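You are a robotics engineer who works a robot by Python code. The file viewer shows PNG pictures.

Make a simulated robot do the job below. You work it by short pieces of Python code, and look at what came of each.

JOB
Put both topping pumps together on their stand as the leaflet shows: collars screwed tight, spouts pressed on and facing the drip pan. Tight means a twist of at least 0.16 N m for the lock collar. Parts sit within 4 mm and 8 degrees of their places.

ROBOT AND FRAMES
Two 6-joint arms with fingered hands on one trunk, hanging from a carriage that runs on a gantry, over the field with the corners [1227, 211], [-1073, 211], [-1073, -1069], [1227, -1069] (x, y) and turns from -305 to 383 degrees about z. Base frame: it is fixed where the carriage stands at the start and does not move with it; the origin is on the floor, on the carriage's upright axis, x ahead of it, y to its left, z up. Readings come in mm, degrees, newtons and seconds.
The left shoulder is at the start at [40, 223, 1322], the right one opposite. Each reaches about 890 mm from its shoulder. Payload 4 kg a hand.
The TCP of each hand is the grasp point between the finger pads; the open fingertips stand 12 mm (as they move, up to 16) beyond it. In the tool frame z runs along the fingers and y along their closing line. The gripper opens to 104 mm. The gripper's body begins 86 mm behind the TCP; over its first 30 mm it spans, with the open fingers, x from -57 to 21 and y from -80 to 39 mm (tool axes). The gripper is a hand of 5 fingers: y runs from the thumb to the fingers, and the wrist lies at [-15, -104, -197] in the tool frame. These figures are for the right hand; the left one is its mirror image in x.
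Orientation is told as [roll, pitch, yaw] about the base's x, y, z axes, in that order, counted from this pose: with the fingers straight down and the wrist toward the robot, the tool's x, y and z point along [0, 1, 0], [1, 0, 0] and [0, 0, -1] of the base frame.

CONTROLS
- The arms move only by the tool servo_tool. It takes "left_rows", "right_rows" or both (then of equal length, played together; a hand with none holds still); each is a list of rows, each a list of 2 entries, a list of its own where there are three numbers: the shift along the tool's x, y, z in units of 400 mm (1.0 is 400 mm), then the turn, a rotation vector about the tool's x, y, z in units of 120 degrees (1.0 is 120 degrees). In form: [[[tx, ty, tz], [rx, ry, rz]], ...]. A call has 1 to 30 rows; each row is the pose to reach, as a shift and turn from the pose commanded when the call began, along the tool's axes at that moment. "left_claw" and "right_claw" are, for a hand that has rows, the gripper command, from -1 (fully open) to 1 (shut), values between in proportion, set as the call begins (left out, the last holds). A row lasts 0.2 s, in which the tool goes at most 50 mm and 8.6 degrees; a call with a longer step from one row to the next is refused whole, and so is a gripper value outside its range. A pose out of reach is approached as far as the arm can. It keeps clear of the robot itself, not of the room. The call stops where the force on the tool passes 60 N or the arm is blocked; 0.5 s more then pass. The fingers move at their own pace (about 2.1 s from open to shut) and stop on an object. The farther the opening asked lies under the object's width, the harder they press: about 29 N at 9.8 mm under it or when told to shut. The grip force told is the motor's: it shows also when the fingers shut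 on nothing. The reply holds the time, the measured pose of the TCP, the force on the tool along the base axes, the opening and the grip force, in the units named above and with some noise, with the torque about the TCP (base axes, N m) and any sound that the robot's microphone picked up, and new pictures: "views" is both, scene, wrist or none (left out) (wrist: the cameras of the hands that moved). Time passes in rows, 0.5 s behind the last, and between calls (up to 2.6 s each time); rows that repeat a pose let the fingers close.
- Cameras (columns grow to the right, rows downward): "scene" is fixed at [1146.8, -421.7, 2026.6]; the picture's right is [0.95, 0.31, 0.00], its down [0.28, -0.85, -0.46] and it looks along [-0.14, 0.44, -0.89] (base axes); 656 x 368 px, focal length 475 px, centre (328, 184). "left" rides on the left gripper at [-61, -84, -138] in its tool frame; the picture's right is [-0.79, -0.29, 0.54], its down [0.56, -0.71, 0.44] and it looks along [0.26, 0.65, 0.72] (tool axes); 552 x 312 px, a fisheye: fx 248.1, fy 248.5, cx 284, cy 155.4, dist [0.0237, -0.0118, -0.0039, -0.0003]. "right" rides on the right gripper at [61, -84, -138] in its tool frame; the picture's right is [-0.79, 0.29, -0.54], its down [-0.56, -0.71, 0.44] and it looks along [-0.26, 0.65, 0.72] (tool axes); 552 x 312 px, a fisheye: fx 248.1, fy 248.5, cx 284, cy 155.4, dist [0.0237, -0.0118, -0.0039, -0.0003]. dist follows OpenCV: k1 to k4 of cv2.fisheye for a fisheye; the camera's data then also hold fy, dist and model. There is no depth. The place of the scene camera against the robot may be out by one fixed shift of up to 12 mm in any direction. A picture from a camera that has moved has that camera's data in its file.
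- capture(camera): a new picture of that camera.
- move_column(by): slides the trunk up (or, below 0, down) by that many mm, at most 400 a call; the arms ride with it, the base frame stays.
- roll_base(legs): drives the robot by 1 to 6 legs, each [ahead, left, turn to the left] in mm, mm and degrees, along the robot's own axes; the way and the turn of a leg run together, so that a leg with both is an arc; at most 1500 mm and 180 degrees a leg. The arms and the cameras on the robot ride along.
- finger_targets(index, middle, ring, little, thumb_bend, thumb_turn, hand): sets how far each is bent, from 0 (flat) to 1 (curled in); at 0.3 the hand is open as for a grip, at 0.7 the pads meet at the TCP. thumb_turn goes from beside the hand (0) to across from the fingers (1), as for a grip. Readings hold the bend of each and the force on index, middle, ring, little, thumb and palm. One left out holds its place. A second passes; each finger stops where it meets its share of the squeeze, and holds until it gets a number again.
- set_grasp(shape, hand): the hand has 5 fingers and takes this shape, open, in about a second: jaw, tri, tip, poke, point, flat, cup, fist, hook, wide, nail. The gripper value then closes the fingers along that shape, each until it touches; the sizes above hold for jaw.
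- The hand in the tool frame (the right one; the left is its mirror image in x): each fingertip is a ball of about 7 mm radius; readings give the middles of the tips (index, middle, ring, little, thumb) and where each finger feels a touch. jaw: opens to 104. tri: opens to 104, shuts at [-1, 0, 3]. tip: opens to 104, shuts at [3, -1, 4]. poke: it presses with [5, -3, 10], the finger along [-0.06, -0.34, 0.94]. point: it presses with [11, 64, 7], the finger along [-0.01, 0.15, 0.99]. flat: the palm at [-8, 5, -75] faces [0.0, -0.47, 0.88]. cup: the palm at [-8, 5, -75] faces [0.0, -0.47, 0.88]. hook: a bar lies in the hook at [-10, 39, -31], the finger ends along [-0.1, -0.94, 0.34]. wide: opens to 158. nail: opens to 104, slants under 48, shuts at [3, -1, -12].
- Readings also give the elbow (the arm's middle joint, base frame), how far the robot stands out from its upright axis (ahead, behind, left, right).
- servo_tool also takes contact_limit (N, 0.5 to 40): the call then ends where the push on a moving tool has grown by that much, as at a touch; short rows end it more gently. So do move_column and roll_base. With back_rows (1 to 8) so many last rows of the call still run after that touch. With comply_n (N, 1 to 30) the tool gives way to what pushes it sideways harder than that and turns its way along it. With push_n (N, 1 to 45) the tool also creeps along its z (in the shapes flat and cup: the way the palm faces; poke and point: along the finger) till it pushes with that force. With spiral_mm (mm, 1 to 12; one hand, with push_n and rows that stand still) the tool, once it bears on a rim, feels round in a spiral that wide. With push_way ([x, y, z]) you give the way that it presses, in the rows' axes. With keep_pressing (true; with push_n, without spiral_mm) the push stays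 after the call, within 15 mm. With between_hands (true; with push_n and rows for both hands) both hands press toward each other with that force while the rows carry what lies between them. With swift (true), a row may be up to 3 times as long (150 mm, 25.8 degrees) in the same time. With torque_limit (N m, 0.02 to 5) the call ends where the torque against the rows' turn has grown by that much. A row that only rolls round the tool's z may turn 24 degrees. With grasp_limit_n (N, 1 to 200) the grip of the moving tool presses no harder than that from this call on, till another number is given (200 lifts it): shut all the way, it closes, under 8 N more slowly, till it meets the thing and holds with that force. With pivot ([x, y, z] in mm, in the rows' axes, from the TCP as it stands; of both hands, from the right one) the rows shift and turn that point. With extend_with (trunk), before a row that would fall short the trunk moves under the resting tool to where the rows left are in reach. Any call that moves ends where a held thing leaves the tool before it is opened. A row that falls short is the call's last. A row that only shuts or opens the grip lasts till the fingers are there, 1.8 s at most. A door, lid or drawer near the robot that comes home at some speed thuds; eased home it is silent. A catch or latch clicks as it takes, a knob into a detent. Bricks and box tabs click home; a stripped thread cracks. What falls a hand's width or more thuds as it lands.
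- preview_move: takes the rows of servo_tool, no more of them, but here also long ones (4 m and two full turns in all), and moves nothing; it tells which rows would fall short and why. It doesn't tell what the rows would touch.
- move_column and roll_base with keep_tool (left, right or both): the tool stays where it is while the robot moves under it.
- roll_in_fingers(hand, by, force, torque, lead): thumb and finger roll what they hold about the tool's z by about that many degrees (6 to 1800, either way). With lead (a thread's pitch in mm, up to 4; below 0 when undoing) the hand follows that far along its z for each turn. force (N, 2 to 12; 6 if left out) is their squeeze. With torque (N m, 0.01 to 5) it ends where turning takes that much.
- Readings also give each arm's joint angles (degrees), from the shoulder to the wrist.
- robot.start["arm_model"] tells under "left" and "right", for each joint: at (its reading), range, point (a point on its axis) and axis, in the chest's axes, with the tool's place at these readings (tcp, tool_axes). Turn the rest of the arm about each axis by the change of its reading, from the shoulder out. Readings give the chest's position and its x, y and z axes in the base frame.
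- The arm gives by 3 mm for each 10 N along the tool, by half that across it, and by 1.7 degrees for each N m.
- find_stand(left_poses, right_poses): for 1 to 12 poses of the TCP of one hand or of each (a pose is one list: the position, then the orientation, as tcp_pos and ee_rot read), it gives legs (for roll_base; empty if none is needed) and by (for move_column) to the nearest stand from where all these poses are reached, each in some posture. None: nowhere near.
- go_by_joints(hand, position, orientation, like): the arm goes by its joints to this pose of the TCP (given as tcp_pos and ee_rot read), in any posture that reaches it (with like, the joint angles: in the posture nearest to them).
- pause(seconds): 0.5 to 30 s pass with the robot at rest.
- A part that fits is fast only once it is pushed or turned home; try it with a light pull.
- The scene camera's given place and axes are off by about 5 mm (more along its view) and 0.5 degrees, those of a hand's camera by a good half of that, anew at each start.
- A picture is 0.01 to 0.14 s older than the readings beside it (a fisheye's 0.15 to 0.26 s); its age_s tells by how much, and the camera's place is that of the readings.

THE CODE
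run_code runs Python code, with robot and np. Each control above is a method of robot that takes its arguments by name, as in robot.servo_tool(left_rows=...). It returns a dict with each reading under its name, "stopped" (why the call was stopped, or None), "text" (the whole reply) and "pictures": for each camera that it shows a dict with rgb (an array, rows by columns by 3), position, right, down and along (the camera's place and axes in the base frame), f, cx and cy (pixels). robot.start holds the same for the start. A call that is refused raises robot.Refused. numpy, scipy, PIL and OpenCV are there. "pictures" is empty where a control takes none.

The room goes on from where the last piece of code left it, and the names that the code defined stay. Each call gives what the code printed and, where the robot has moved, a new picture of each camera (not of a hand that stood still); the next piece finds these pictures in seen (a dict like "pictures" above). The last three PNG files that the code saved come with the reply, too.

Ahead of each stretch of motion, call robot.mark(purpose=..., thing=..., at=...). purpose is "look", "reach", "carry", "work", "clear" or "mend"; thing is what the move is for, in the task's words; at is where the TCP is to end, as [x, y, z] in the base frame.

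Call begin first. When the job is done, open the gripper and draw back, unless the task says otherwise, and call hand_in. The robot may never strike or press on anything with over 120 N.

Request:
begin()

```text
The code runs in /workdir/runs/start0.
time: 0.0
left_tcp_pos: [466.1, 358.7, 1043.6]
left_ee_rot: [-0.1, 0.0, 0.1]
left_contact_force: [0.0, 0.1, 0.0]
left_wrist_torque: [0.0, 0.03, -0.04]
left_gripper_width: 103.8
left_gripper_force: 0.0
left_shape: jaw
left_bend: [0.3, 0.3, 0.3, 0.3, 0.3, 0.98]
left_finger forces: [0.0, 0.1, 0.0, 0.0, 0.0, 0.1]
left_fingertips: [[-10.7, 57.9, 3.3], [10.6, 59.3, 4.1], [30.4, 57.7, 0.0], [55.1, 54.4, -18.2], [0.1, -59.3, 1.4]]
left_joint angles: [8.7, 33.5, 0.0, 130.3, 29.3, -96.4, 21.1]
left_elbow: [113.7, 410.8, 1041.6]
right_tcp_pos: [591.9, -425.0, 1036.4]
right_ee_rot: [0.0, 0.0, 0.0]
right_contact_force: [-0.8, -0.3, -0.1]
right_wrist_torque: [-0.03, 0.01, 0.0]
right_gripper_width: 103.5
right_gripper_force: 0.0
right_shape: jaw
right_bend: [0.3, 0.3, 0.3, 0.3, 0.3, 0.98]
right_finger forces: [0.1, 0.0, 0.0, 0.0, 0.0, 0.0]
right_fingertips: [[11.1, 58.2, 2.5], [-9.4, 59.7, 3.2], [-31.1, 58.6, 0.2], [-55.2, 54.4, -18.1], [0.6, -59.2, 1.9]]
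right_joint angles: [30.0, 27.2, 0.0, 96.8, 26.9, -89.1, 3.1]
right_elbow: [216.3, -381.6, 1071.4]
trunk travel left (down, up): [-575.0, 225.0]
robot x, y, heading: [0.6, 1.1, 0.1]
stands out: [668.0, 94.0, 489.0, 487.0]
chest position: [-0.2, 0.4, 1321.9]
chest axes: [[1.0, 0.0, 0.0], [0.0, 1.0, 0.0], [0.0, 0.0, 1.0]]
at 0 s; pictures: scene, right, left
```

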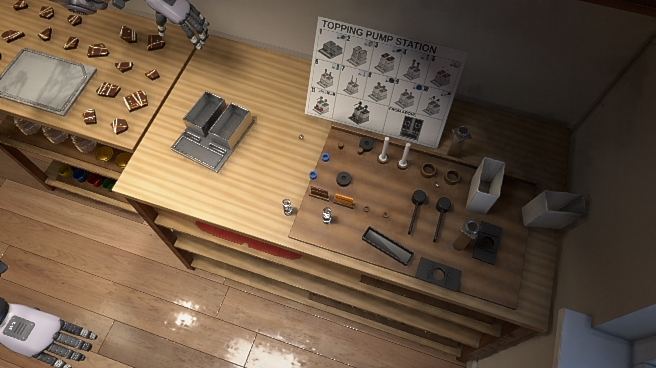

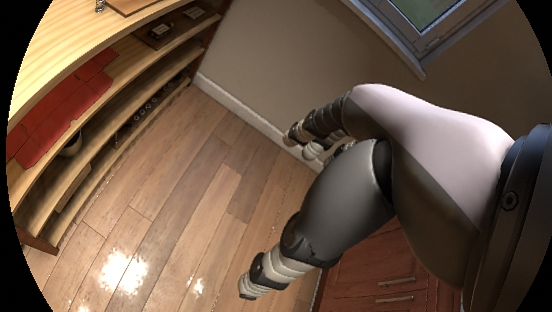

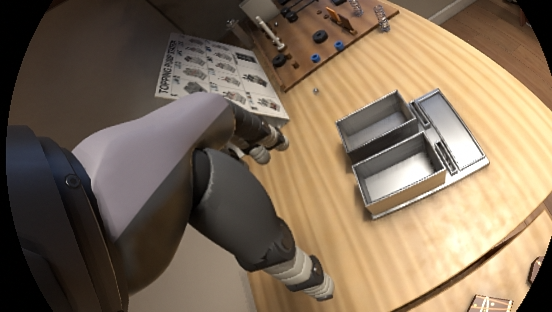

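```python
from PIL import Image
import cv2, json
print(robot.start.keys())
for k,v in robot.start['pictures'].items():
    print(k,{a:(b if a!='rgb' else b.shape) for a,b in v.items()})
print(json.dumps(robot.start['arm_model'],default=lambda o:o.tolist()))
def stack(cam,n=8):
    ims=[]
    for i in range(n):
        r=robot.capture(camera=cam)
        p=r['pictures'][cam]
        ims.append(p['rgb'].astype(float))
    p=dict(p); p['rgb']=np.clip(np.mean(ims,0),0,255).astype(np.uint8)
    return p
S0=stack('scene',8)
def crop(p,x0,y0,x1,y1,s,name,gam=1.0):
    im=p['rgb'][y0:y1,x0:x1]
    im=(255*(im/255.)**gam).astype(np.uint8)
    Image.fromarray(cv2.resize(im,None,fx=s,fy=s,interpolation=cv2.INTER_CUBIC)).save(name)
crop(S0,295,5,475,155,7,'a.png',0.8)
crop(S0,270,110,600,310,4,'b.png',0.7)
crop(S0,150,70,290,190,7,'c.png',0.8)
```

```text
dict_keys(['stopped', 'text', 'time', 'left_tcp_pos', 'left_ee_rot', 'left_contact_force', 'left_wrist_torque', 'left_gripper_width', 'left_gripper_force', 'left_shape', 'left_bend', 'left_finger forces', 'left_fingertips', 'left_joint angles', 'left_elbow', 'right_tcp_pos', 'right_ee_rot', 'right_contact_force', 'right_wrist_torque', 'right_gripper_width', 'right_gripper_force', 'right_shape', 'right_bend', 'right_finger forces', 'right_fingertips', 'right_joint angles', 'right_elbow', 'trunk travel left (down, up)', 'robot x, y, heading', 'stands out', 'chest position', 'chest axes', 'pictures', 'arm_model'])
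scene {'position': array([1146.8, -421.7, 2026.6]), 'right': array([0.9508, 0.3099, 0.    ]), 'down': array([ 0.2755, -0.8452, -0.4579]), 'along': array([-0.1419,  0.4354, -0.889 ]), 'f': 474.8, 'cx': 328.0, 'cy': 184.0, 'age_s': 0.099, 'rgb': (368, 656, 3)}
right {'position': array([ 507.2, -363.7, 1175.7]), 'right': array([ 0.2881, -0.7886,  0.5432]), 'down': array([-0.7068, -0.5578, -0.435 ]), 'along': array([ 0.6461, -0.2585, -0.7181]), 'f': 248.1, 'cx': 284.0, 'cy': 155.4, 'fy': 248.5, 'dist': array([ 0.0237, -0.0118, -0.0039, -0.0003]), 'model': 'fisheye', 'age_s': 0.202, 'rgb': (312, 552, 3)}
left {'position': array([ 382.9,  297.7, 1180.5]), 'right': array([-0.2884, -0.7889, -0.5426]), 'down': array([-0.7059,  0.558 , -0.4362]), 'along': array([ 0.6469,  0.2572, -0.7178]), 'f': 248.1, 'cx': 284.0, 'cy': 155.4, 'fy': 248.5, 'dist': array([ 0.0237, -0.0118, -0.0039, -0.0003]), 'model': 'fisheye', 'age_s': 0.227, 'rgb': (312, 552, 3)}
{"left": {"at": [8.66, 33.54, 0.0, 130.27, 29.31, -96.4, 21.07], "range": [[-66.0, 170.0], [-23.0, 147.0], [0.0, 0.0], [2.0, 144.0], [-164.0, 164.0], [-115.0, 115.0], [-172.0, 172.0]], "point": [[40.0, 152.4, 0.0], [40.0, 223.0, 0.0], [53.0, 280.0, -85.1], [113.1, 413.1, -279.0], [201.9, 390.6, -231.1], [361.2, 374.0, -81.6], [394.4, 373.9, -125.5]], "axis": [[0.0, -1.0, 0.0], [0.9886, 0.0, 0.1505], [0.0, 0.0, 0.0], [0.0832, -0.8335, -0.5462], [-0.6732, 0.3572, -0.6475], [-0.2872, -0.9332, -0.2161], [-0.6022, 0.0004, 0.7983]], "slides": [false, false, false, false, false, false, false], "tcp": [465.8, 358.9, -278.7], "tool_axes": [[0.0002, 1.0, -0.0004], [1.0, -0.0002, 0.0005], [0.0005, -0.0004, -1.0]]}, "right": {"at": [30.0, 27.17, 0.0, 96.84, 26.93, -89.1, 3.09], "range": [[-66.0, 170.0], [-23.0, 147.0], [0.0, 0.0], [2.0, 144.0], [-164.0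, 164.0], [-115.0, 115.0], [-172.0, 172.0]], "point": [[40.0, -152.3, 0.0], [40.0, -223.0, 0.0], [85.9, -270.1, -79.5], [219.3, -380.1, -250.0], [315.5, -388.5, -213.2], [487.7, -439.5, -87.6], [520.8, -439.6, -131.5]], "axis": [[0.0, -1.0, 0.0], [-0.866, 0.0, -0.5], [0.0, 0.0, 0.0], [-0.2283, -0.8897, 0.3954], [0.8069, 0.0544, 0.5882], [0.0432, -0.9985, 0.0331], [0.6017, -0.0004, -0.7987]], "slides": [false, false, false, false, false, false, false], "tcp": [592.1, -424.6, -284.8], "tool_axes": [[-0.0001, 1.0, -0.0006], [1.0, 0.0001, -0.0001], [-0.0001, -0.0006, -1.0]]}}
at 0 s; pictures: a.png, b.png, c.png
```

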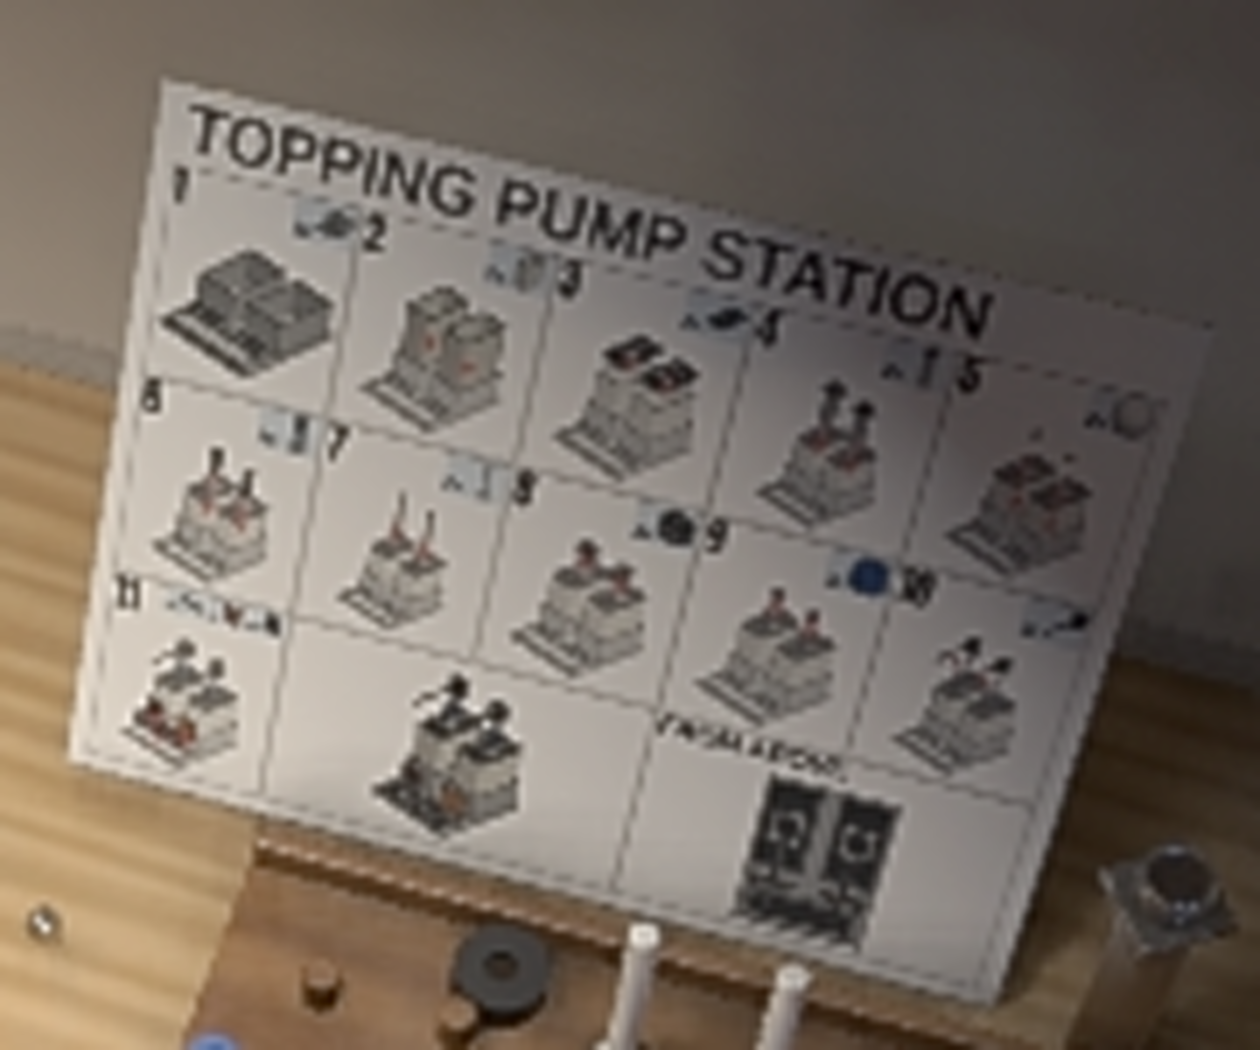

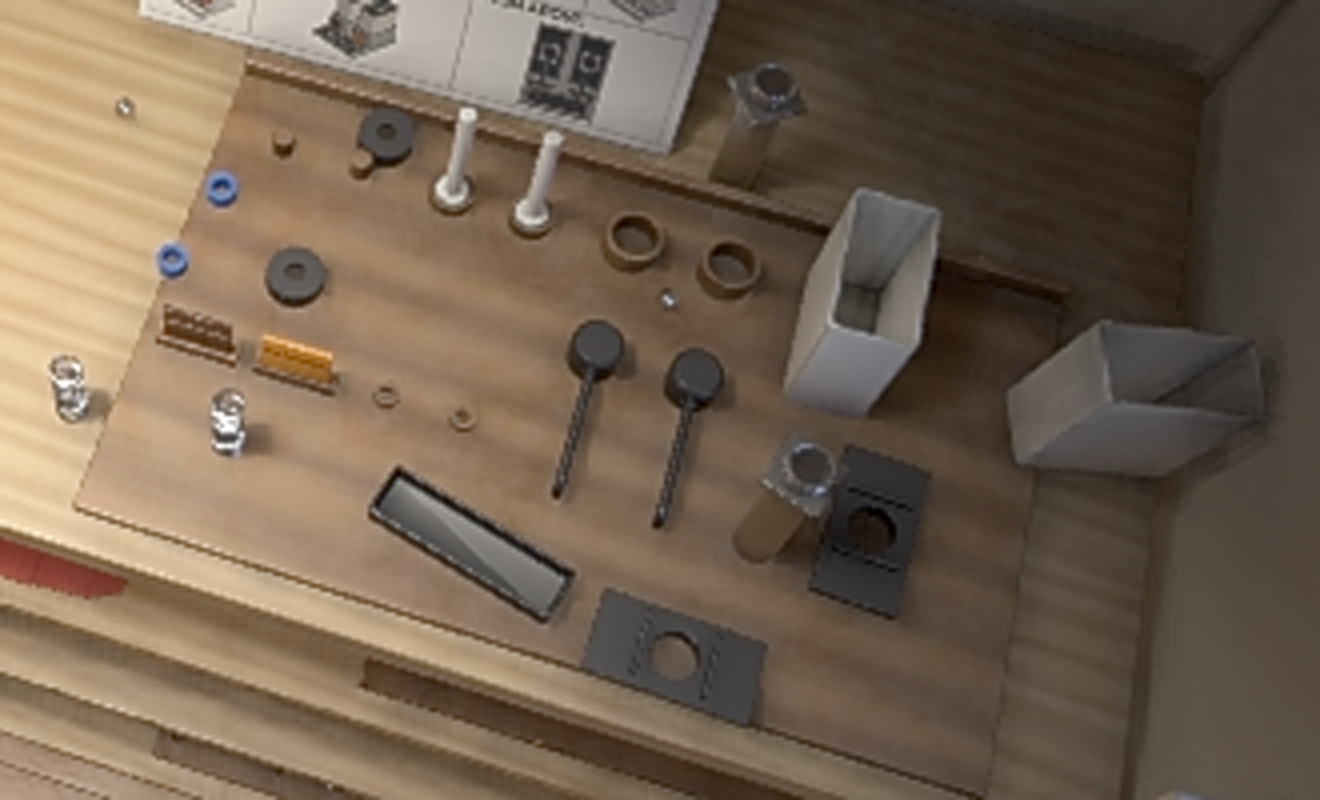

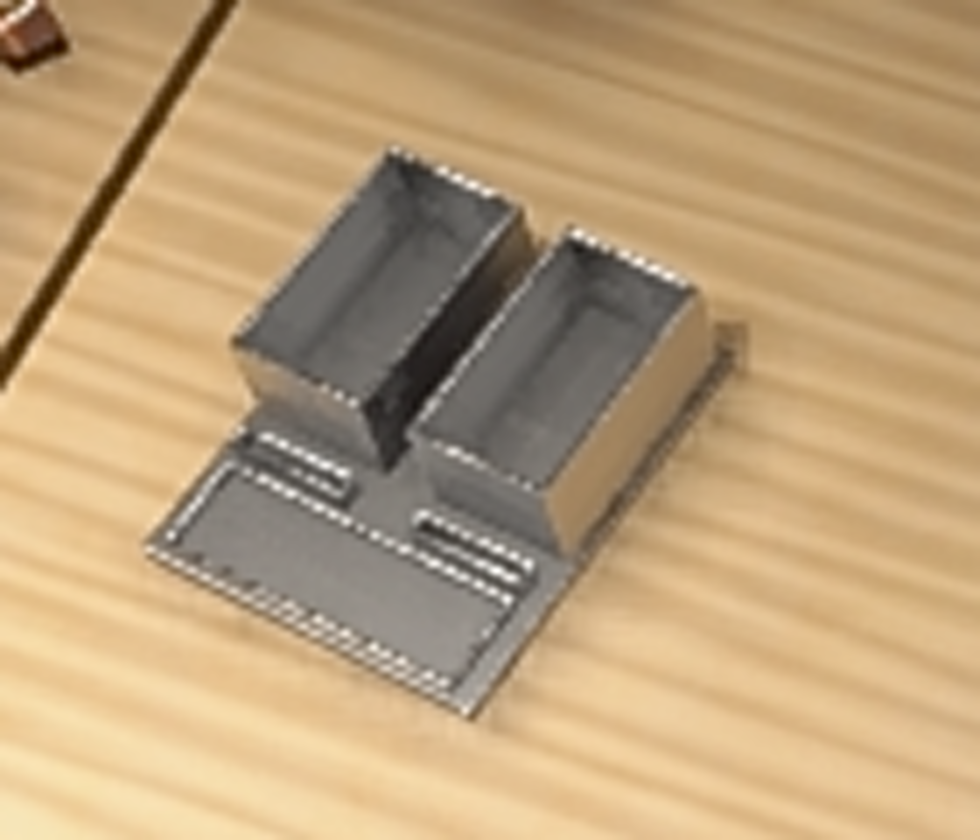

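```python
from scipy.spatial.transform import Rotation as Rot
from scipy.optimize import least_squares
np.set_printoptions(precision=2,suppress=True,linewidth=160)
def camR(p): return np.array([p['right'],p['down'],p['along']],float)
def proj(p,X):
    X=np.atleast_2d(np.array(X,float)); c=(X-p['position'])@camR(p).T
    if p.get('model')=='fisheye':
        r=np.hypot(c[:,0],c[:,1]); th=np.arctan2(r,c[:,2]); k=p['dist']
        td=th*(1+k[0]*th**2+k[1]*th**4+k[2]*th**6+k[3]*th**8)
        s=td/np.maximum(r,1e-9)
        return np.stack([p['f']*s*c[:,0]+p['cx'],p['fy']*s*c[:,1]+p['cy']],1)
    return np.stack([p['f']*c[:,0]/c[:,2]+p['cx'],p['f']*c[:,1]/c[:,2]+p['cy']],1)
def ray(p,uv):
    u,v=uv
    if p.get('model')=='fisheye':
        a=(u-p['cx'])/p['f']; b=(v-p['cy'])/p['fy']; td=np.hypot(a,b); th=td; k=p['dist']
        for i in range(20):
            th=td/(1+k[0]*th**2+k[1]*th**4+k[2]*th**6+k[3]*th**8)
        s=np.sin(th)/max(td,1e-9); c=np.array([a*s,b*s,np.cos(th)])
    else:
        c=np.array([(u-p['cx'])/p['f'],(v-p['cy'])/p['f'],1]); c/=np.linalg.norm(c)
    d=camR(p).T@c
    return d/np.linalg.norm(d)
def onz(p,uv,z):
    d=ray(p,uv); return p['position']+d*(z-p['position'][2])/d[2]
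def tri(*obs):
    A=np.zeros((3,3)); b=np.zeros(3)
    for p,uv in obs:
        d=ray(p,uv); M=np.eye(3)-np.outer(d,d); A+=M; b+=M@p['position']
    X=np.linalg.solve(A,b)
    return X,[float(np.linalg.norm(np.cross(X-p['position'],ray(p,uv)))) for p,uv in obs]
L0=stack('left',8)
crop(L0,140,0,420,140,5,'a.png',0.8)
crop(L0,320,70,510,230,6,'b.png',0.9)
def c2p(x,y,x0,y0,s): return (x0+(x+0.5)/s-0.5,y0+(y+0.5)/s-0.5)
print(tri((S0,c2p(124,105,270,110,4)),(L0,(316,91))))
```

```text
(array([822.1 , 301.95, 810.71]), [2.282989764347829, 2.2829897643478976])
at 0 s; pictures: a.png, b.png
```

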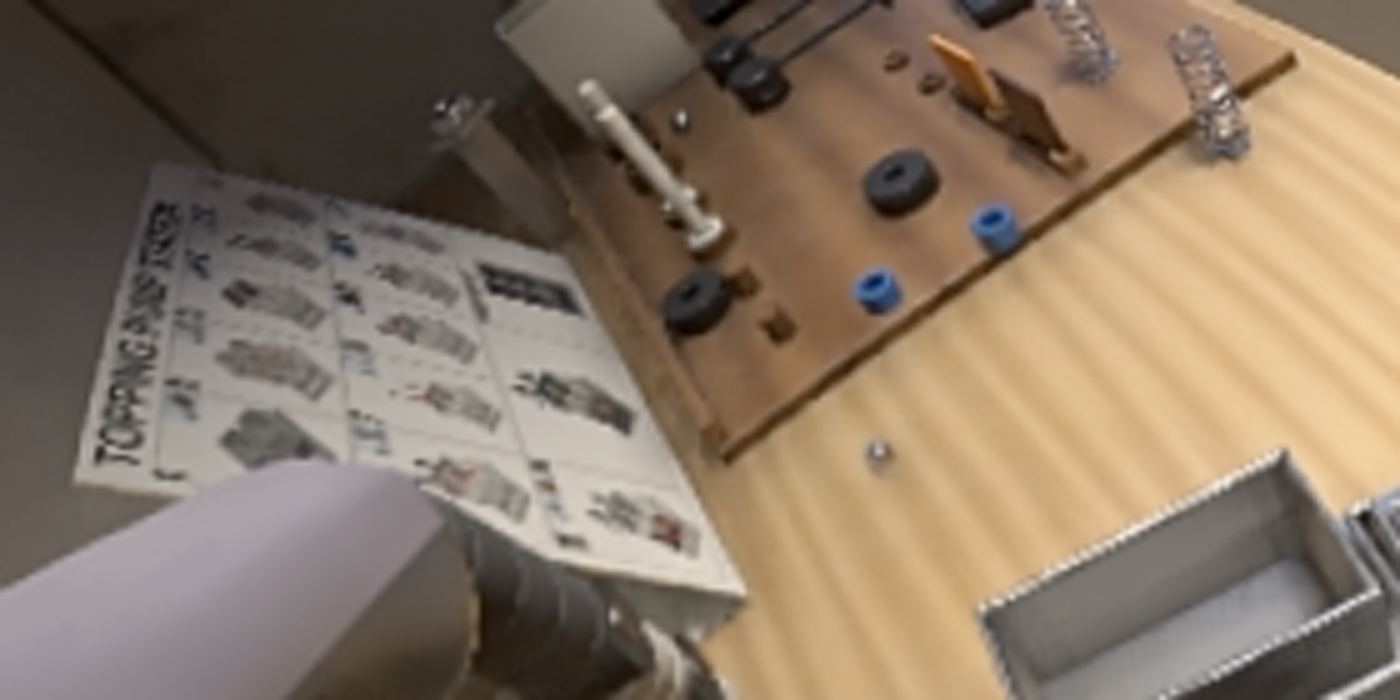

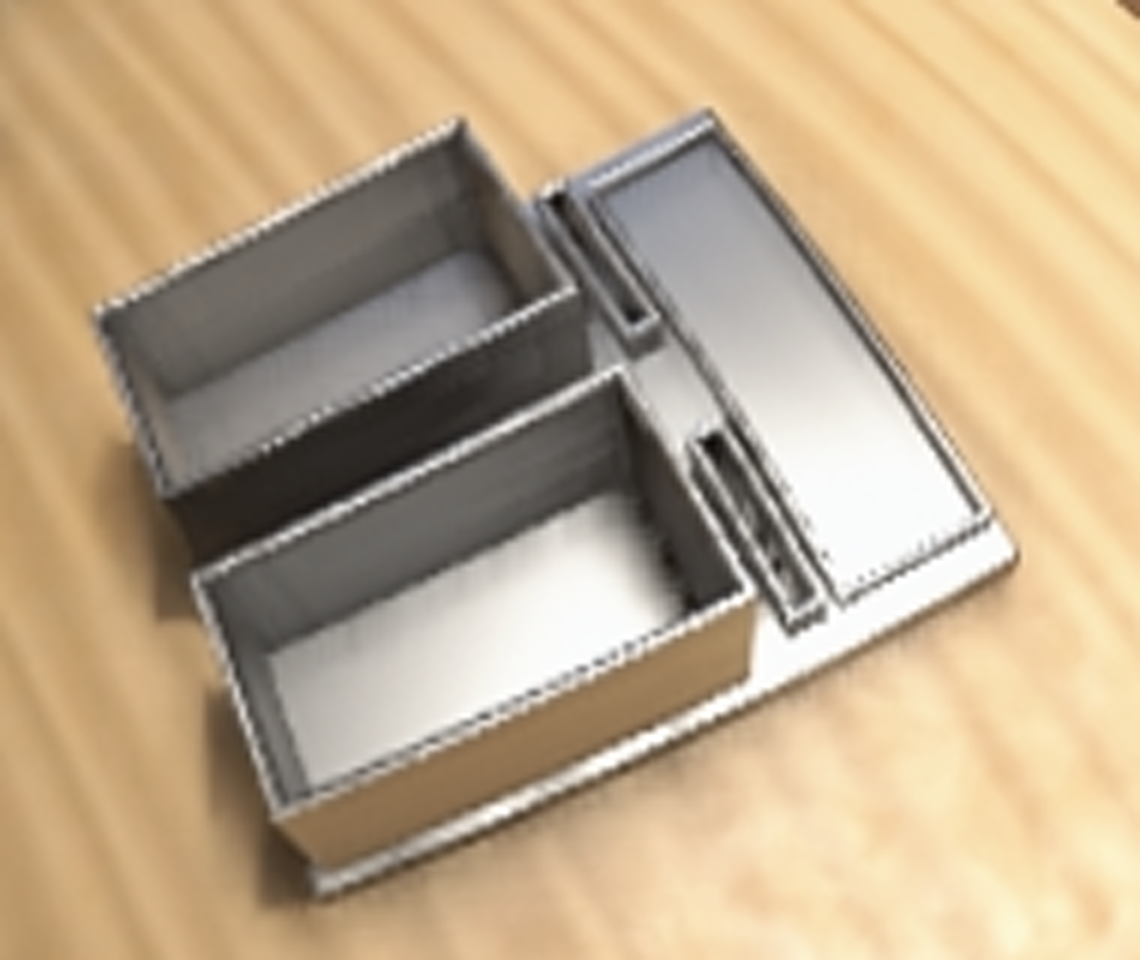

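```python
sc=lambda x,y:c2p(x,y,150,70,7)
lc=lambda x,y:c2p(x,y,320,70,6)
for n,a,b in [('A back-left',(392,150),(280,815)),('A back-right',(522,208),(195,578)),('A front-right',(362,402),(622,370)),('A front-left',(233,346),(752,592)),
 ('B back-left',(570,230),(165,492)),('B back-right',(698,288),(98,315)),('B front-right',(545,490),(462,120)),('B front-left',(412,435),(577,290)),
 ('base FL',(146,548),(1018,555)),('base FR',(472,712),(710,112))]:
    print(n,tri((S0,sc(*a)),(L0,lc(*b))))
sb=lambda x,y:c2p(x,y,270,110,4)
la=lambda x,y:c2p(x,y,140,0,5)
for n,a,b in [('blue1',(221,185),(875,282)),('blue2',(172,256),(992,220)),('col1',(386,131),(693,292)),('col2',(295,271),(897,174)),('peg',(283,138),(773,318)),('pl1top',(467,114),(588,88)),('ball2',(668,299),(682,120)),
  ('board FL',(77,510),(1292,55)),('spring1 top',(66,372),(1190,42)),('leaf TL',None,(76,480)),('leaf TR',None,(155,165)),('leaf BL',None,(745,597)),('leaf BR',None,(560,255)),('cyl top',(772,80),(447,108))]:
    if a is None:
        s={'leaf TL':(163,80),'leaf TR':(1212,325),'leaf BL':(70,765),'leaf BR':(995,1003)}[n]; aa=c2p(*s,295,5,7)
    else: aa=sb(*a)
    print(n,tri((S0,aa),(L0,la(*b))))
def ortho(p,x0,x1,y0,y1,z,s,name=None,grid=50,gam=0.8):
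    xs=np.arange(x0,x1,1/s); ys=np.arange(y1,y0,-1/s)
    X,Y=np.meshgrid(xs,ys); P=np.stack([X.ravel(),Y.ravel(),np.full(X.size,z)],1)
    uv=proj(p,P).astype(np.float32)
    im=cv2.remap(p['rgb'],uv[:,0].reshape(X.shape),uv[:,1].reshape(X.shape),cv2.INTER_CUBIC)
    im=(255*(im/255.)**gam).astype(np.uint8).copy()
    if grid:
        ov=im.copy()
        for x in np.arange(np.ceil(x0/grid)*grid,x1,grid):
            u=int(round((x-x0)*s)); cv2.line(ov,(u,0),(u,im.shape[0]),(0,255,255),1); cv2.putText(im,str(int(x)),(u+2,12),0,0.4,(255,255,0),1); cv2.putText(ov,str(int(x)),(u+2,12),0,0.4,(255,255,0),1)
        for y in np.arange(np.ceil(y0/grid)*grid,y1,grid):
            v=int(round((y1-y)*s)); cv2.line(ov,(0,v),(im.shape[1],v),(0,255,255),1); cv2.putText(im,str(int(y)),(2,v-2),0,0.4,(255,255,0),1); cv2.putText(ov,str(int(y)),(2,v-2),0,0.4,(255,255,0),1)
        im=cv2.addWeighted(im,0.75,ov,0.25,0)
    if name: Image.fromarray(im).save(name)
    return im
ortho(S0,350,1700,-50,700,810,1.1,'a.png');
```

```text
A back-left (array([507.76, 330.64, 869.54]), [1.8868778282601977, 1.8868778282602632])
A back-right (array([573.  , 320.62, 866.98]), [2.232565867186046, 2.2325658671861675])
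A front-right (array([551.09, 207.24, 869.34]), [1.4700738109940157, 1.4700738109940719])
A front-left (array([488.02, 216.7 , 869.81]), [0.6543899537849412, 0.654389953785172])
B back-left (array([598.06, 315.54, 868.24]), [2.112498863476606, 2.1124988634767017])
B back-right (array([661.3 , 304.94, 866.55]), [2.5066527671261505, 2.5066527671262664])
B front-right (array([640.83, 191.19, 868.4 ]), [1.6372906454681684, 1.637290645468297])
B front-left (array([577.05, 200.63, 866.84]), [0.7241954177395642, 0.7241954177396147])
base FL (array([469.45, 140.41, 817.08]), [0.13803608089704153, 0.13803608089699665])
base FR (array([632.27, 111.64, 813.13]), [0.42954118341085606, 0.42954118341088765])
blue1 (array([917.32, 250.51, 825.83]), [1.215168546003771, 1.2151685460037127])
blue2 (array([902.31, 184.61, 824.86]), [0.4796248910713636, 0.47962489107133227])
col1 (array([1019.78,  330.76,  827.9 ]), [1.8812616085633365, 1.8812616085633596])
col2 (array([990.26, 199.08, 826.64]), [0.8058005806004022, 0.8058005806005781])
peg (array([948.41, 303.18, 825.42]), [1.4892902109836492, 1.4892902109836297])
pl1top (array([1081.01,  298.02,  939.41]), [4.442593530955376, 4.442593530955394])
ball2 (array([1249.83,  264.92,  819.67]), [0.39262237707463665, 0.39262237707457787])
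board FL (array([901.81, -10.36, 805.07]), [2.0168849787908902, 2.016884978791072])
spring1 top (array([872.16,  59.56, 865.17]), [1.276078014143741, 1.2760780141438481])
leaf TL (array([ 804.21,  537.81, 1063.42]), [3.4518656608678016, 3.45186566086767])
leaf TR (array([1224.  ,  546.47, 1060.01]), [1.2327848865973356, 1.2327848865969881])
leaf BL (array([805.33, 388.68, 804.74]), [0.2868998301242483, 0.2868998301242711])
leaf BR (array([1225.29,  394.73,  805.75]), [0.6003114287053719, 0.6003114287053547])
cyl top (array([1272.3 ,  387.57,  933.84]), [0.5606523282564665, 0.5606523282565083])
at 0 s; pictures: a.png
```

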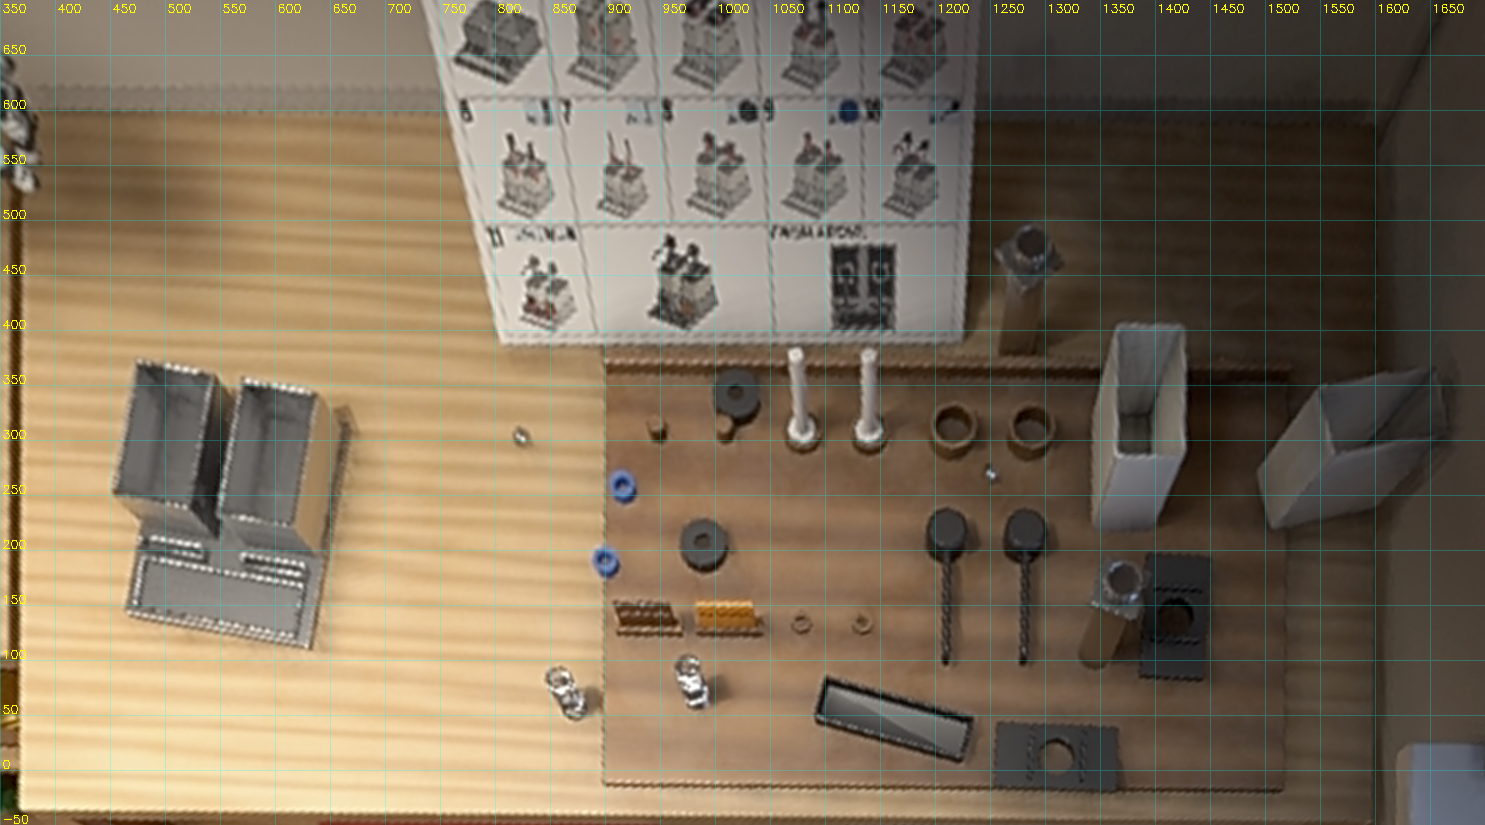

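```python
import time
AM=robot.start['arm_model']
R0=np.array([[0,1,0],[1,0,0],[0,0,-1.]]).T
def rpy2R(rpy): return Rot.from_euler('xyz',rpy,degrees=True).as_matrix()@R0
def R2rpy(R): return Rot.from_matrix(R@R0.T).as_euler('xyz',degrees=True)
def Rz(a): return Rot.from_euler('z',a,degrees=True).as_matrix()
def rod(a,t):
    K=np.array([[0,-a[2],a[1]],[a[2],0,-a[0]],[-a[1],a[0],0]]); return np.eye(3)+np.sin(t)*K+(1-np.cos(t))*K@K
JI=[0,1,3,4,5,6]
MD={}
for h in ('left','right'):
    m=AM[h]; ax=np.array(m['axis'],float)[JI]; ax/=np.linalg.norm(ax,axis=1)[:,None]
    U,_,Vt=np.linalg.svd(np.array(m['tool_axes'],float).T)
    MD[h]=dict(at=np.array(m['at'])[JI],rng=np.array(m['range'])[JI],pt=np.array(m['point'],float)[JI],ax=ax,tcp=np.array(m['tcp'],float),R=U@Vt)
def fk(h,q,full=False):
    m=MD[h]; R=np.eye(3); t=np.zeros(3); pts=[]; axs=[]
    for i in range(6):
        pts.append(R@m['pt'][i]+t); axs.append(R@m['ax'][i])
        Ri=rod(m['ax'][i],np.radians(q[i]-m['at'][i])); t=t+R@(m['pt'][i]-Ri@m['pt'][i]); R=R@Ri
    p=R@m['tcp']+t; RR=R@m['R']
    return (p,RR,np.array(pts),np.array(axs)) if full else (p,RR)
def ik(h,p,R,q0,it=40):
    q=np.array(q0,float); m=MD[h]
    for k in range(it):
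        pp,RR,pts,axs=fk(h,q,True)
        e=np.r_[(p-pp)/300,Rot.from_matrix(R@RR.T).as_rotvec()]
        if np.linalg.norm(e)<1e-4: break
        J=np.vstack([np.cross(axs,pp-pts).T/300,axs.T])
        dq=np.linalg.solve(J.T@J+1e-4*np.eye(6),J.T@e); n=np.abs(dq).max()
        if n>0.4: dq*=0.4/n
        q=np.clip(q+np.degrees(dq),m['rng'][:,0],m['rng'][:,1])
    pp,RR=fk(h,q)
    err=np.linalg.norm(p-pp)+300*np.linalg.norm(Rot.from_matrix(R@RR.T).as_rotvec())
    return q,err
def ikw(h,P,rpy,base,q0=None):
    # base=(x,y,heading,chest z)
    Rb=Rz(base[2]); c=np.array([base[0],base[1],base[3]])
    R=rpy2R(rpy) if np.shape(rpy)==(3,) else rpy
    q,err=ik(h,Rb.T@(np.array(P,float)-c),Rb.T@R,MD[h]['at'] if q0 is None else q0)
    pts=fk(h,q,True)[2]@Rb.T+c
    mar=np.min(np.minimum(q-MD[h]['rng'][:,0],MD[h]['rng'][:,1]-q))
    return q,err,mar,pts
for yaw in (0,45,90,-30):
    print('right, yaw',yaw,' dz -400; rows x, cols y')
    ys=list(range(300,-701,-100)); print('     ',ys)
    for x in range(200,801,100):
        s=''
        for y in ys:
            q,e,mar,pts=ikw('right',[x,y,-400],[0,0,yaw],(0,0,0,0))
            s+=' %4d'%mar if e<1 else '    .'
        print('%4d'%x,s)
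R0c=stack('right',6)
crop(R0c,130,0,552,200,3,'a.png',0.7)
crop(S0,480,0,656,368,3,'b.png',0.55)
```

```text
right, yaw 0  dz -400; rows x, cols y
      [300, 200, 100, 0, -100, -200, -300, -400, -500, -600, -700]
 200     .    .    .    .    .    .    .    .    .    .    .
 300     .    .    .    .    .    .    .    .    .    .    .
 400     .    .    .    .    .    .   12   17    .    .   44
 500     .    .    .    .    .    7   29   34   43   58   51
 600     .    .    .    .    .   12   27   41   47   51    .
 700     .    .    .    .    5   15   26   36   23    .    .
 800     .    .    .    .    .    .    .    .    .    .    .
right, yaw 45  dz -400; rows x, cols y
      [300, 200, 100, 0, -100, -200, -300, -400, -500, -600, -700]
 200     .    .    .    .    .    .    .    .    .    .    .
 300     .    .    .    .    .    .    4    .    .    .   32
 400     .    .    .    .    .   14   16   25   42   52   25
 500     .    .    .    .    3   19   27   36   37   31    .
 600     .    .    .    .    9   23   28   31   32    .    .
 700     .    .    .    4   13   23   33    .    .    .    .
 800     .    .    .    .    .    .    .    .    .    .    .
right, yaw 90  dz -400; rows x, cols y
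      [300, 200, 100, 0, -100, -200, -300, -400, -500, -600, -700]
 200     .    .    .    .    .    .    .    .    .    .    .
 300     .    .    .    .    .    4   12   25    .   28    .
 400     .    .    .    .    .    .   12   19   15    4    .
 500     .    .    .    .    1    1    4    5    4    .    .
 600     .    .    .    5   13   10   10    .    .    .    .
 700     .    .    .    .    .    .    .    .    .    .    .
 800     .    .    .    .    .    .    .    .    .    .    .
right, yaw -30  dz -400; rows x, cols y
      [300, 200, 100, 0, -100, -200, -300, -400, -500, -600, -700]
 200     .    .    .    .    .    .    .    .    .    .    .
 300     .    .    .    .    .    .    3    5    .    .    .
 400     .    .    .    .    .    .   16   18   25    .    .
 500     .    .    .    .    .    .   18   31   40   51   59
 600     .    .    .    .    .    5   19   34   44   53    .
 700     .    .    .    .    1   10   20   31   33    .    .
 800     .    .    .    .    .    .    .    .    .    .    .
at 0 s; pictures: a.png, b.png
```

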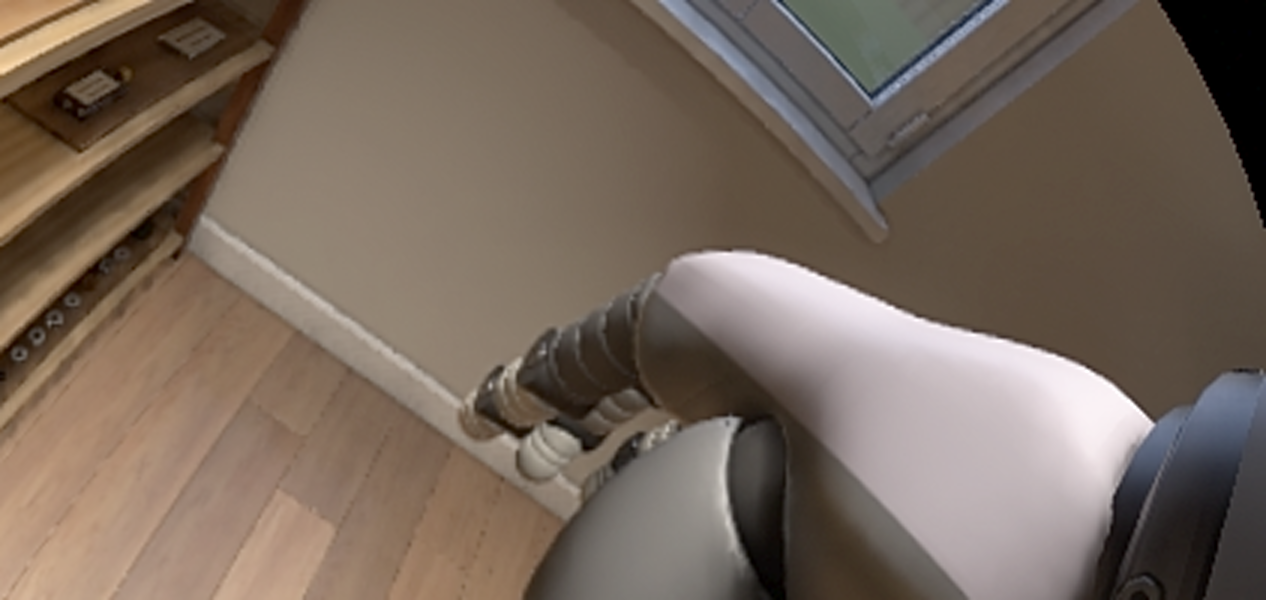

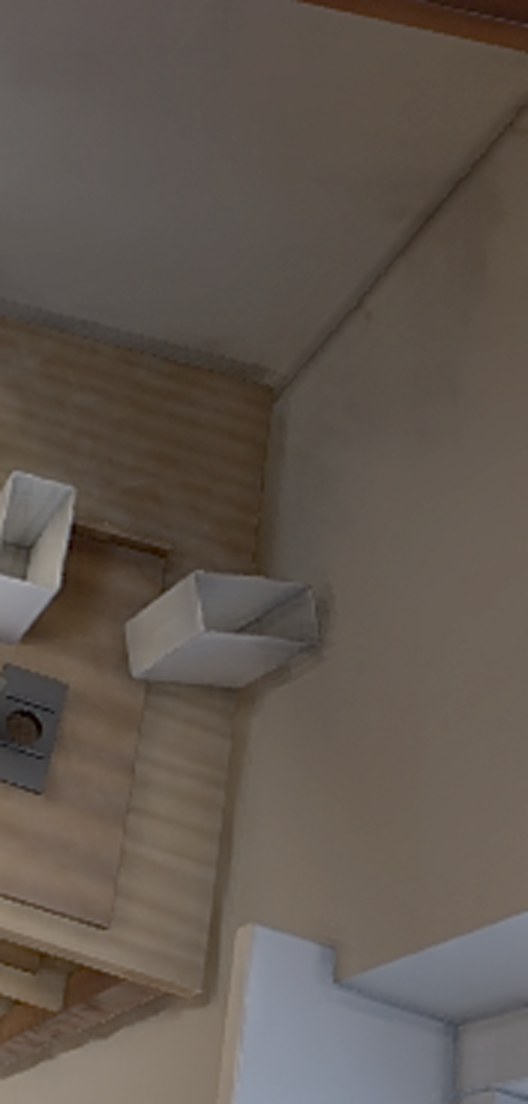

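```python
crop(S0,455,140,605,250,9,'a.png',0.6)
crop(L0,0,0,276,156,4,'b.png',0.55)
crop(S0,0,0,656,120,2,'c.png',0.55)
def onplane(p,uv,ax,val):
    d=ray(p,uv); return p['position']+d*(val-p['position'][ax])/d[ax]
s3=lambda x,y:c2p(x,y,480,0,3)
print('table corners',onz(S0,s3(272,392),805),onz(S0,s3(200,995),805))
for y in (600,610,620):
    print('wall corner',onplane(S0,s3(280,392),1,y),onplane(S0,s3(525,100),1,y))
print('brown',onplane(S0,s3(300,0),1,610),onplane(S0,s3(527,50),1,610))
for z in (850,900,950,1000): print('sill',onz(S0,s3(245,927),z),onz(S0,s3(335,950),z))
ra=lambda x,y:c2p(x,y,130,0,3)
print('skirting',onz(R0c,ra(190,250),0),onz(R0c,ra(450,450),0))
print('sill far',onplane(R0c,ra(885,235),0,1560),onplane(R0c,ra(640,0),0,1560))
```

```text
table corners [1602.38  583.75  805.  ] [1597.97  -47.75  805.  ]
wall corner [1616.47  600.    788.39] [1619.71  600.   1198.72]
wall corner [1621.07  610.    776.27] [1624.34  610.   1190.62]
wall corner [1625.67  620.    764.15] [1628.97  620.   1182.52]
brown [1430.48  610.   1235.72] [1600.09  610.   1234.68]
sill [1610.45    4.73  850.  ] [1681.75    8.5   850.  ]
sill [1590.74  -13.39  900.  ] [1659.02   -9.78  900.  ]
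sill [1571.04  -31.51  950.  ] [1636.29  -28.06  950.  ]
sill [1551.34  -49.63 1000.  ] [1613.55  -46.34 1000.  ]
skirting [1620.6   -28.54    0.  ] [1584.31 -743.58    0.  ]
sill far [1560.   -918.92  977.15] [1560.   -421.99  965.93]
at 0 s; pictures: a.png, b.png, c.png
```

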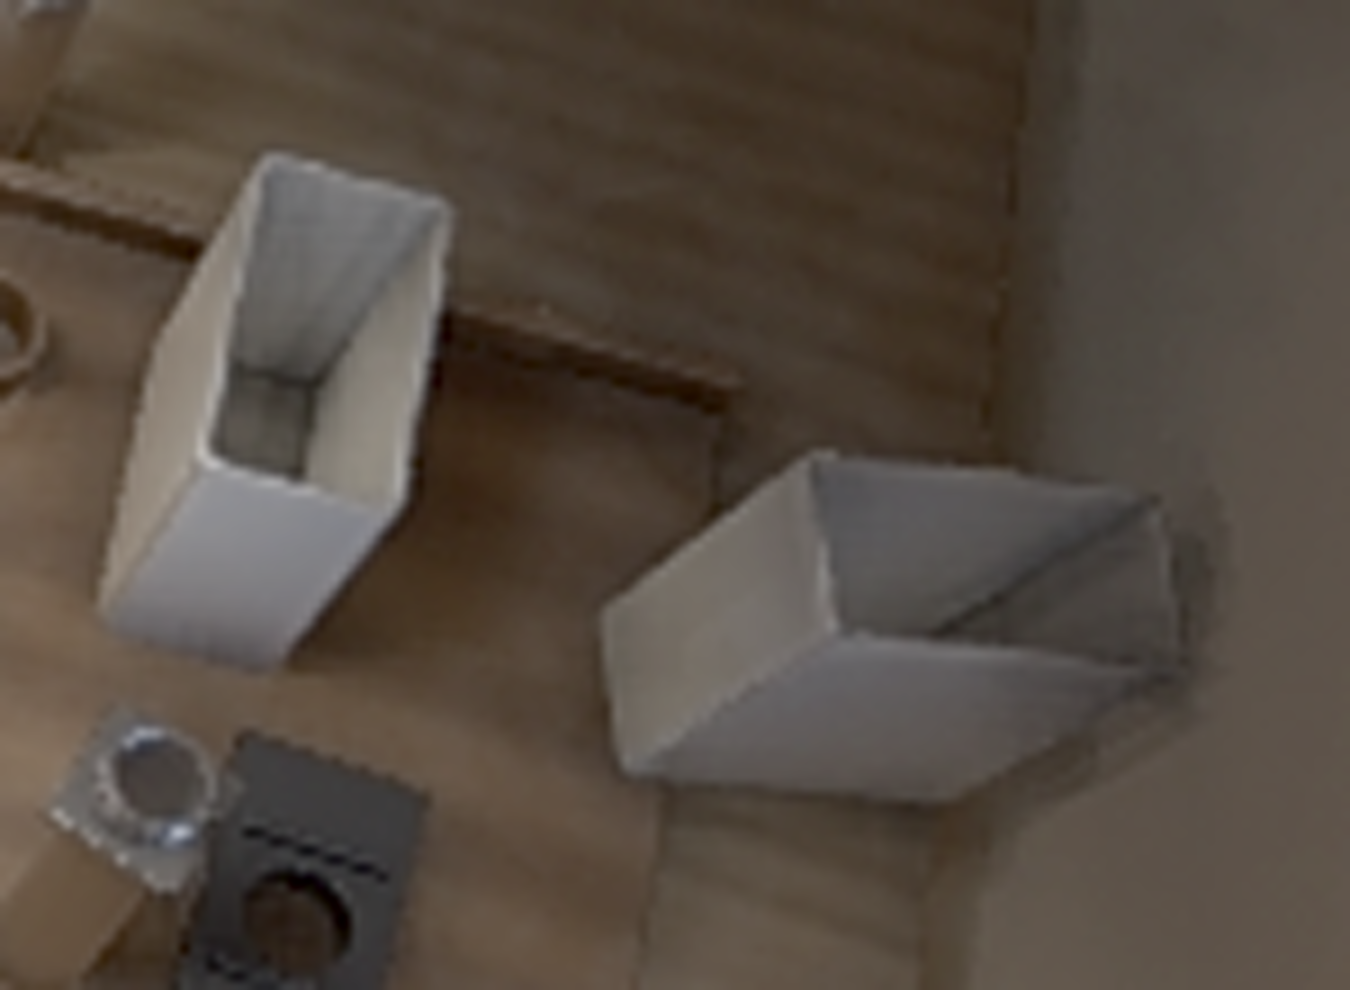

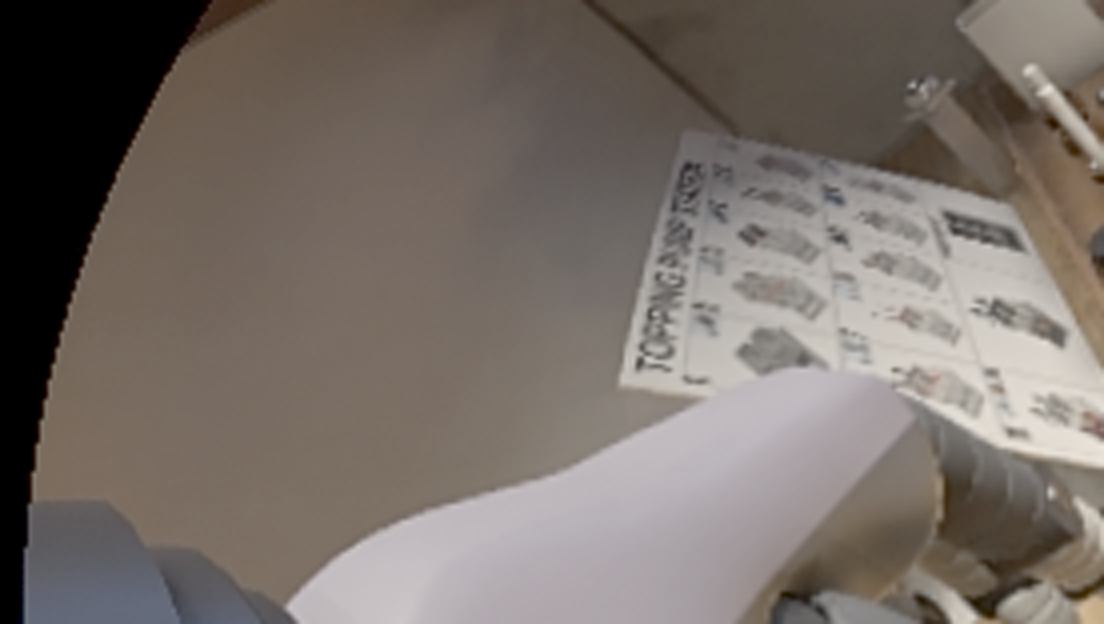

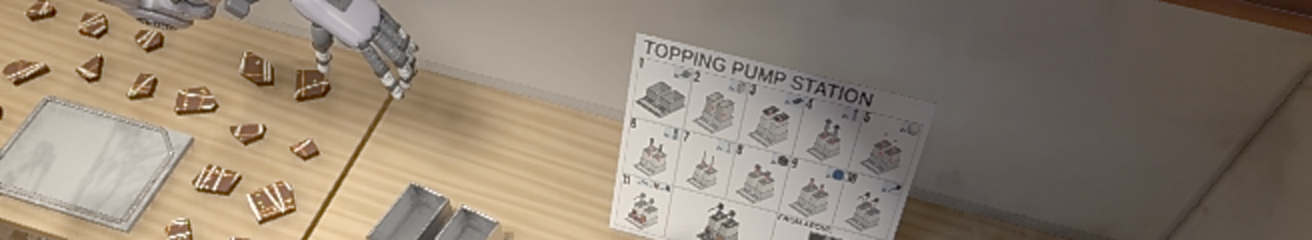

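```python
s9=lambda x,y:c2p(x,y,455,140,9)
def boxc(cx,cy,a,w,l,z):
    # corners: (-,-),(+,-),(+,+),(-,+) in (w,l) axes; a=direction of w axis
    R=Rz(a)[:2,:2]; return np.array([[*(np.array([cx,cy])+R@np.array([sx*w/2,sy*l/2])),z] for sx,sy in((-1,-1),(1,-1),(1,1),(-1,1))])
def res(v):
    w,l,h,x1,y1,a1,x2,y2,a2,z2=v
    t1=boxc(x1,y1,a1,w,l,811+h); b1=boxc(x1,y1,a1,w,l,811)
    t2=boxc(x2,y2,a2,w,l,z2+h); b2=boxc(x2,y2,a2,w,l,z2)
    P=np.array([t1[0],t1[1],t1[2],t1[3],b1[0],b1[1],b1[3],t2[0],t2[1],t2[2],t2[3],b2[0],b2[1],b2[3]])
    o=np.array([s9(*u) for u in [(200,460),(403,515),(453,205),(265,152),(97,618),(280,675),(158,345),(838,635),(1182,672),(1160,498),(812,452),(622,775),(950,802),(602,612)]])
    return np.r_[(proj(S0,P)-o).ravel()]
f=least_squares(res,[56,108,150,1375,270,0,1550,260,-75,805]) if False else None
def res(v):
    w,l,h,x1,y1,a1,x2,y2,a2,z2=v
    t1=boxc(x1,y1,a1,w,l,811+h); b1=boxc(x1,y1,a1,w,l,811)
    t2=boxc(x2,y2,a2,l,w,z2+h); b2=boxc(x2,y2,a2,l,w,z2)
    P=np.array([t1[0],t1[1],t1[2],t1[3],b1[0],b1[1],b1[3],t2[0],t2[1],t2[2],t2[3],b2[0],b2[1],b2[3]])
    o=np.array([s9(*u) for u in [(200,460),(403,515),(453,205),(265,152),(97,618),(280,675),(158,345),(838,635),(1182,672),(1160,498),(812,452),(622,775),(950,802),(602,612)]])
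    return np.r_[(proj(S0,P)-o).ravel()]
f=least_squares(res,[56,108,150,1375,270,0,1550,260,15,805]); print(f.x,f.fun)
for u in [(190,47),(265,3)]:
    print(onplane(L0,c2p(*u,0,0,4),1,610))
```

```text
[  55.4   101.75  124.8  1370.75  267.79    0.04 1559.66  258.25   10.61  800.32] [ 0.88 -1.29 -0.06 -1.4   0.23  0.13  0.23  0.44 -0.15  1.09 -0.76  0.37 -0.48  0.91 -3.64 -1.73 -0.89 -1.09 -0.94 -1.26 -2.39 -0.71  2.18  1.24  3.16  2.68
  3.23  1.29]
[ 951.57  610.   1386.24]
[1058.27  610.   1386.94]
at 0 s; pictures: none, as the robot has not moved
```

```python
for z in (930,945,960):
    print(z,[onz(S0,s9(*u),z)[:2] for u in [(200,460),(403,515),(453,205),(265,152)]])
    print(z,[onz(S0,s9(*u),z)[:2] for u in [(838,635),(1182,672),(1160,498),(812,452)]])
print([onz(S0,s9(*u),811)[:2] for u in [(97,618),(280,675),(158,345)]])
print([onz(S0,s9(*u),808)[:2] for u in [(622,775),(950,802),(602,612)]])
ortho(S0,1300,1680,150,450,808,3,'a.png',gam=0.6);
crop(L0,215,0,300,50,12,'b.png',0.6)
```

```text
930 [array([1342.62,  215.91]), array([1400.61,  216.41]), array([1399.13,  322.87]), array([1343.26,  323.76])]
930 [array([1522.42,  216.81]), array([1615.07,  235.11]), array([1605.13,  288.73]), array([1509.1 ,  272.87])]
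945 [array([1339.94,  207.19]), array([1397.14,  207.69]), array([1395.68,  312.68]), array([1340.57,  313.57])]
945 [array([1517.29,  208.08]), array([1608.66,  226.12]), array([1598.86,  279.02]), array([1504.15,  263.36])]
960 [array([1337.27,  198.46]), array([1393.67,  198.96]), array([1392.23,  302.5 ]), array([1337.88,  303.37])]
960 [array([1512.15,  199.34]), array([1602.26,  217.14]), array([1592.59,  269.3 ]), array([1499.19,  253.86])]
[array([1342.88,  220.39]), array([1400.33,  218.77]), array([1343.83,  322.08])]
[array([1506.28,  219.53]), array([1602.86,  241.66]), array([1493.17,  272.97])]
at 0 s; pictures: a.png, b.png
```

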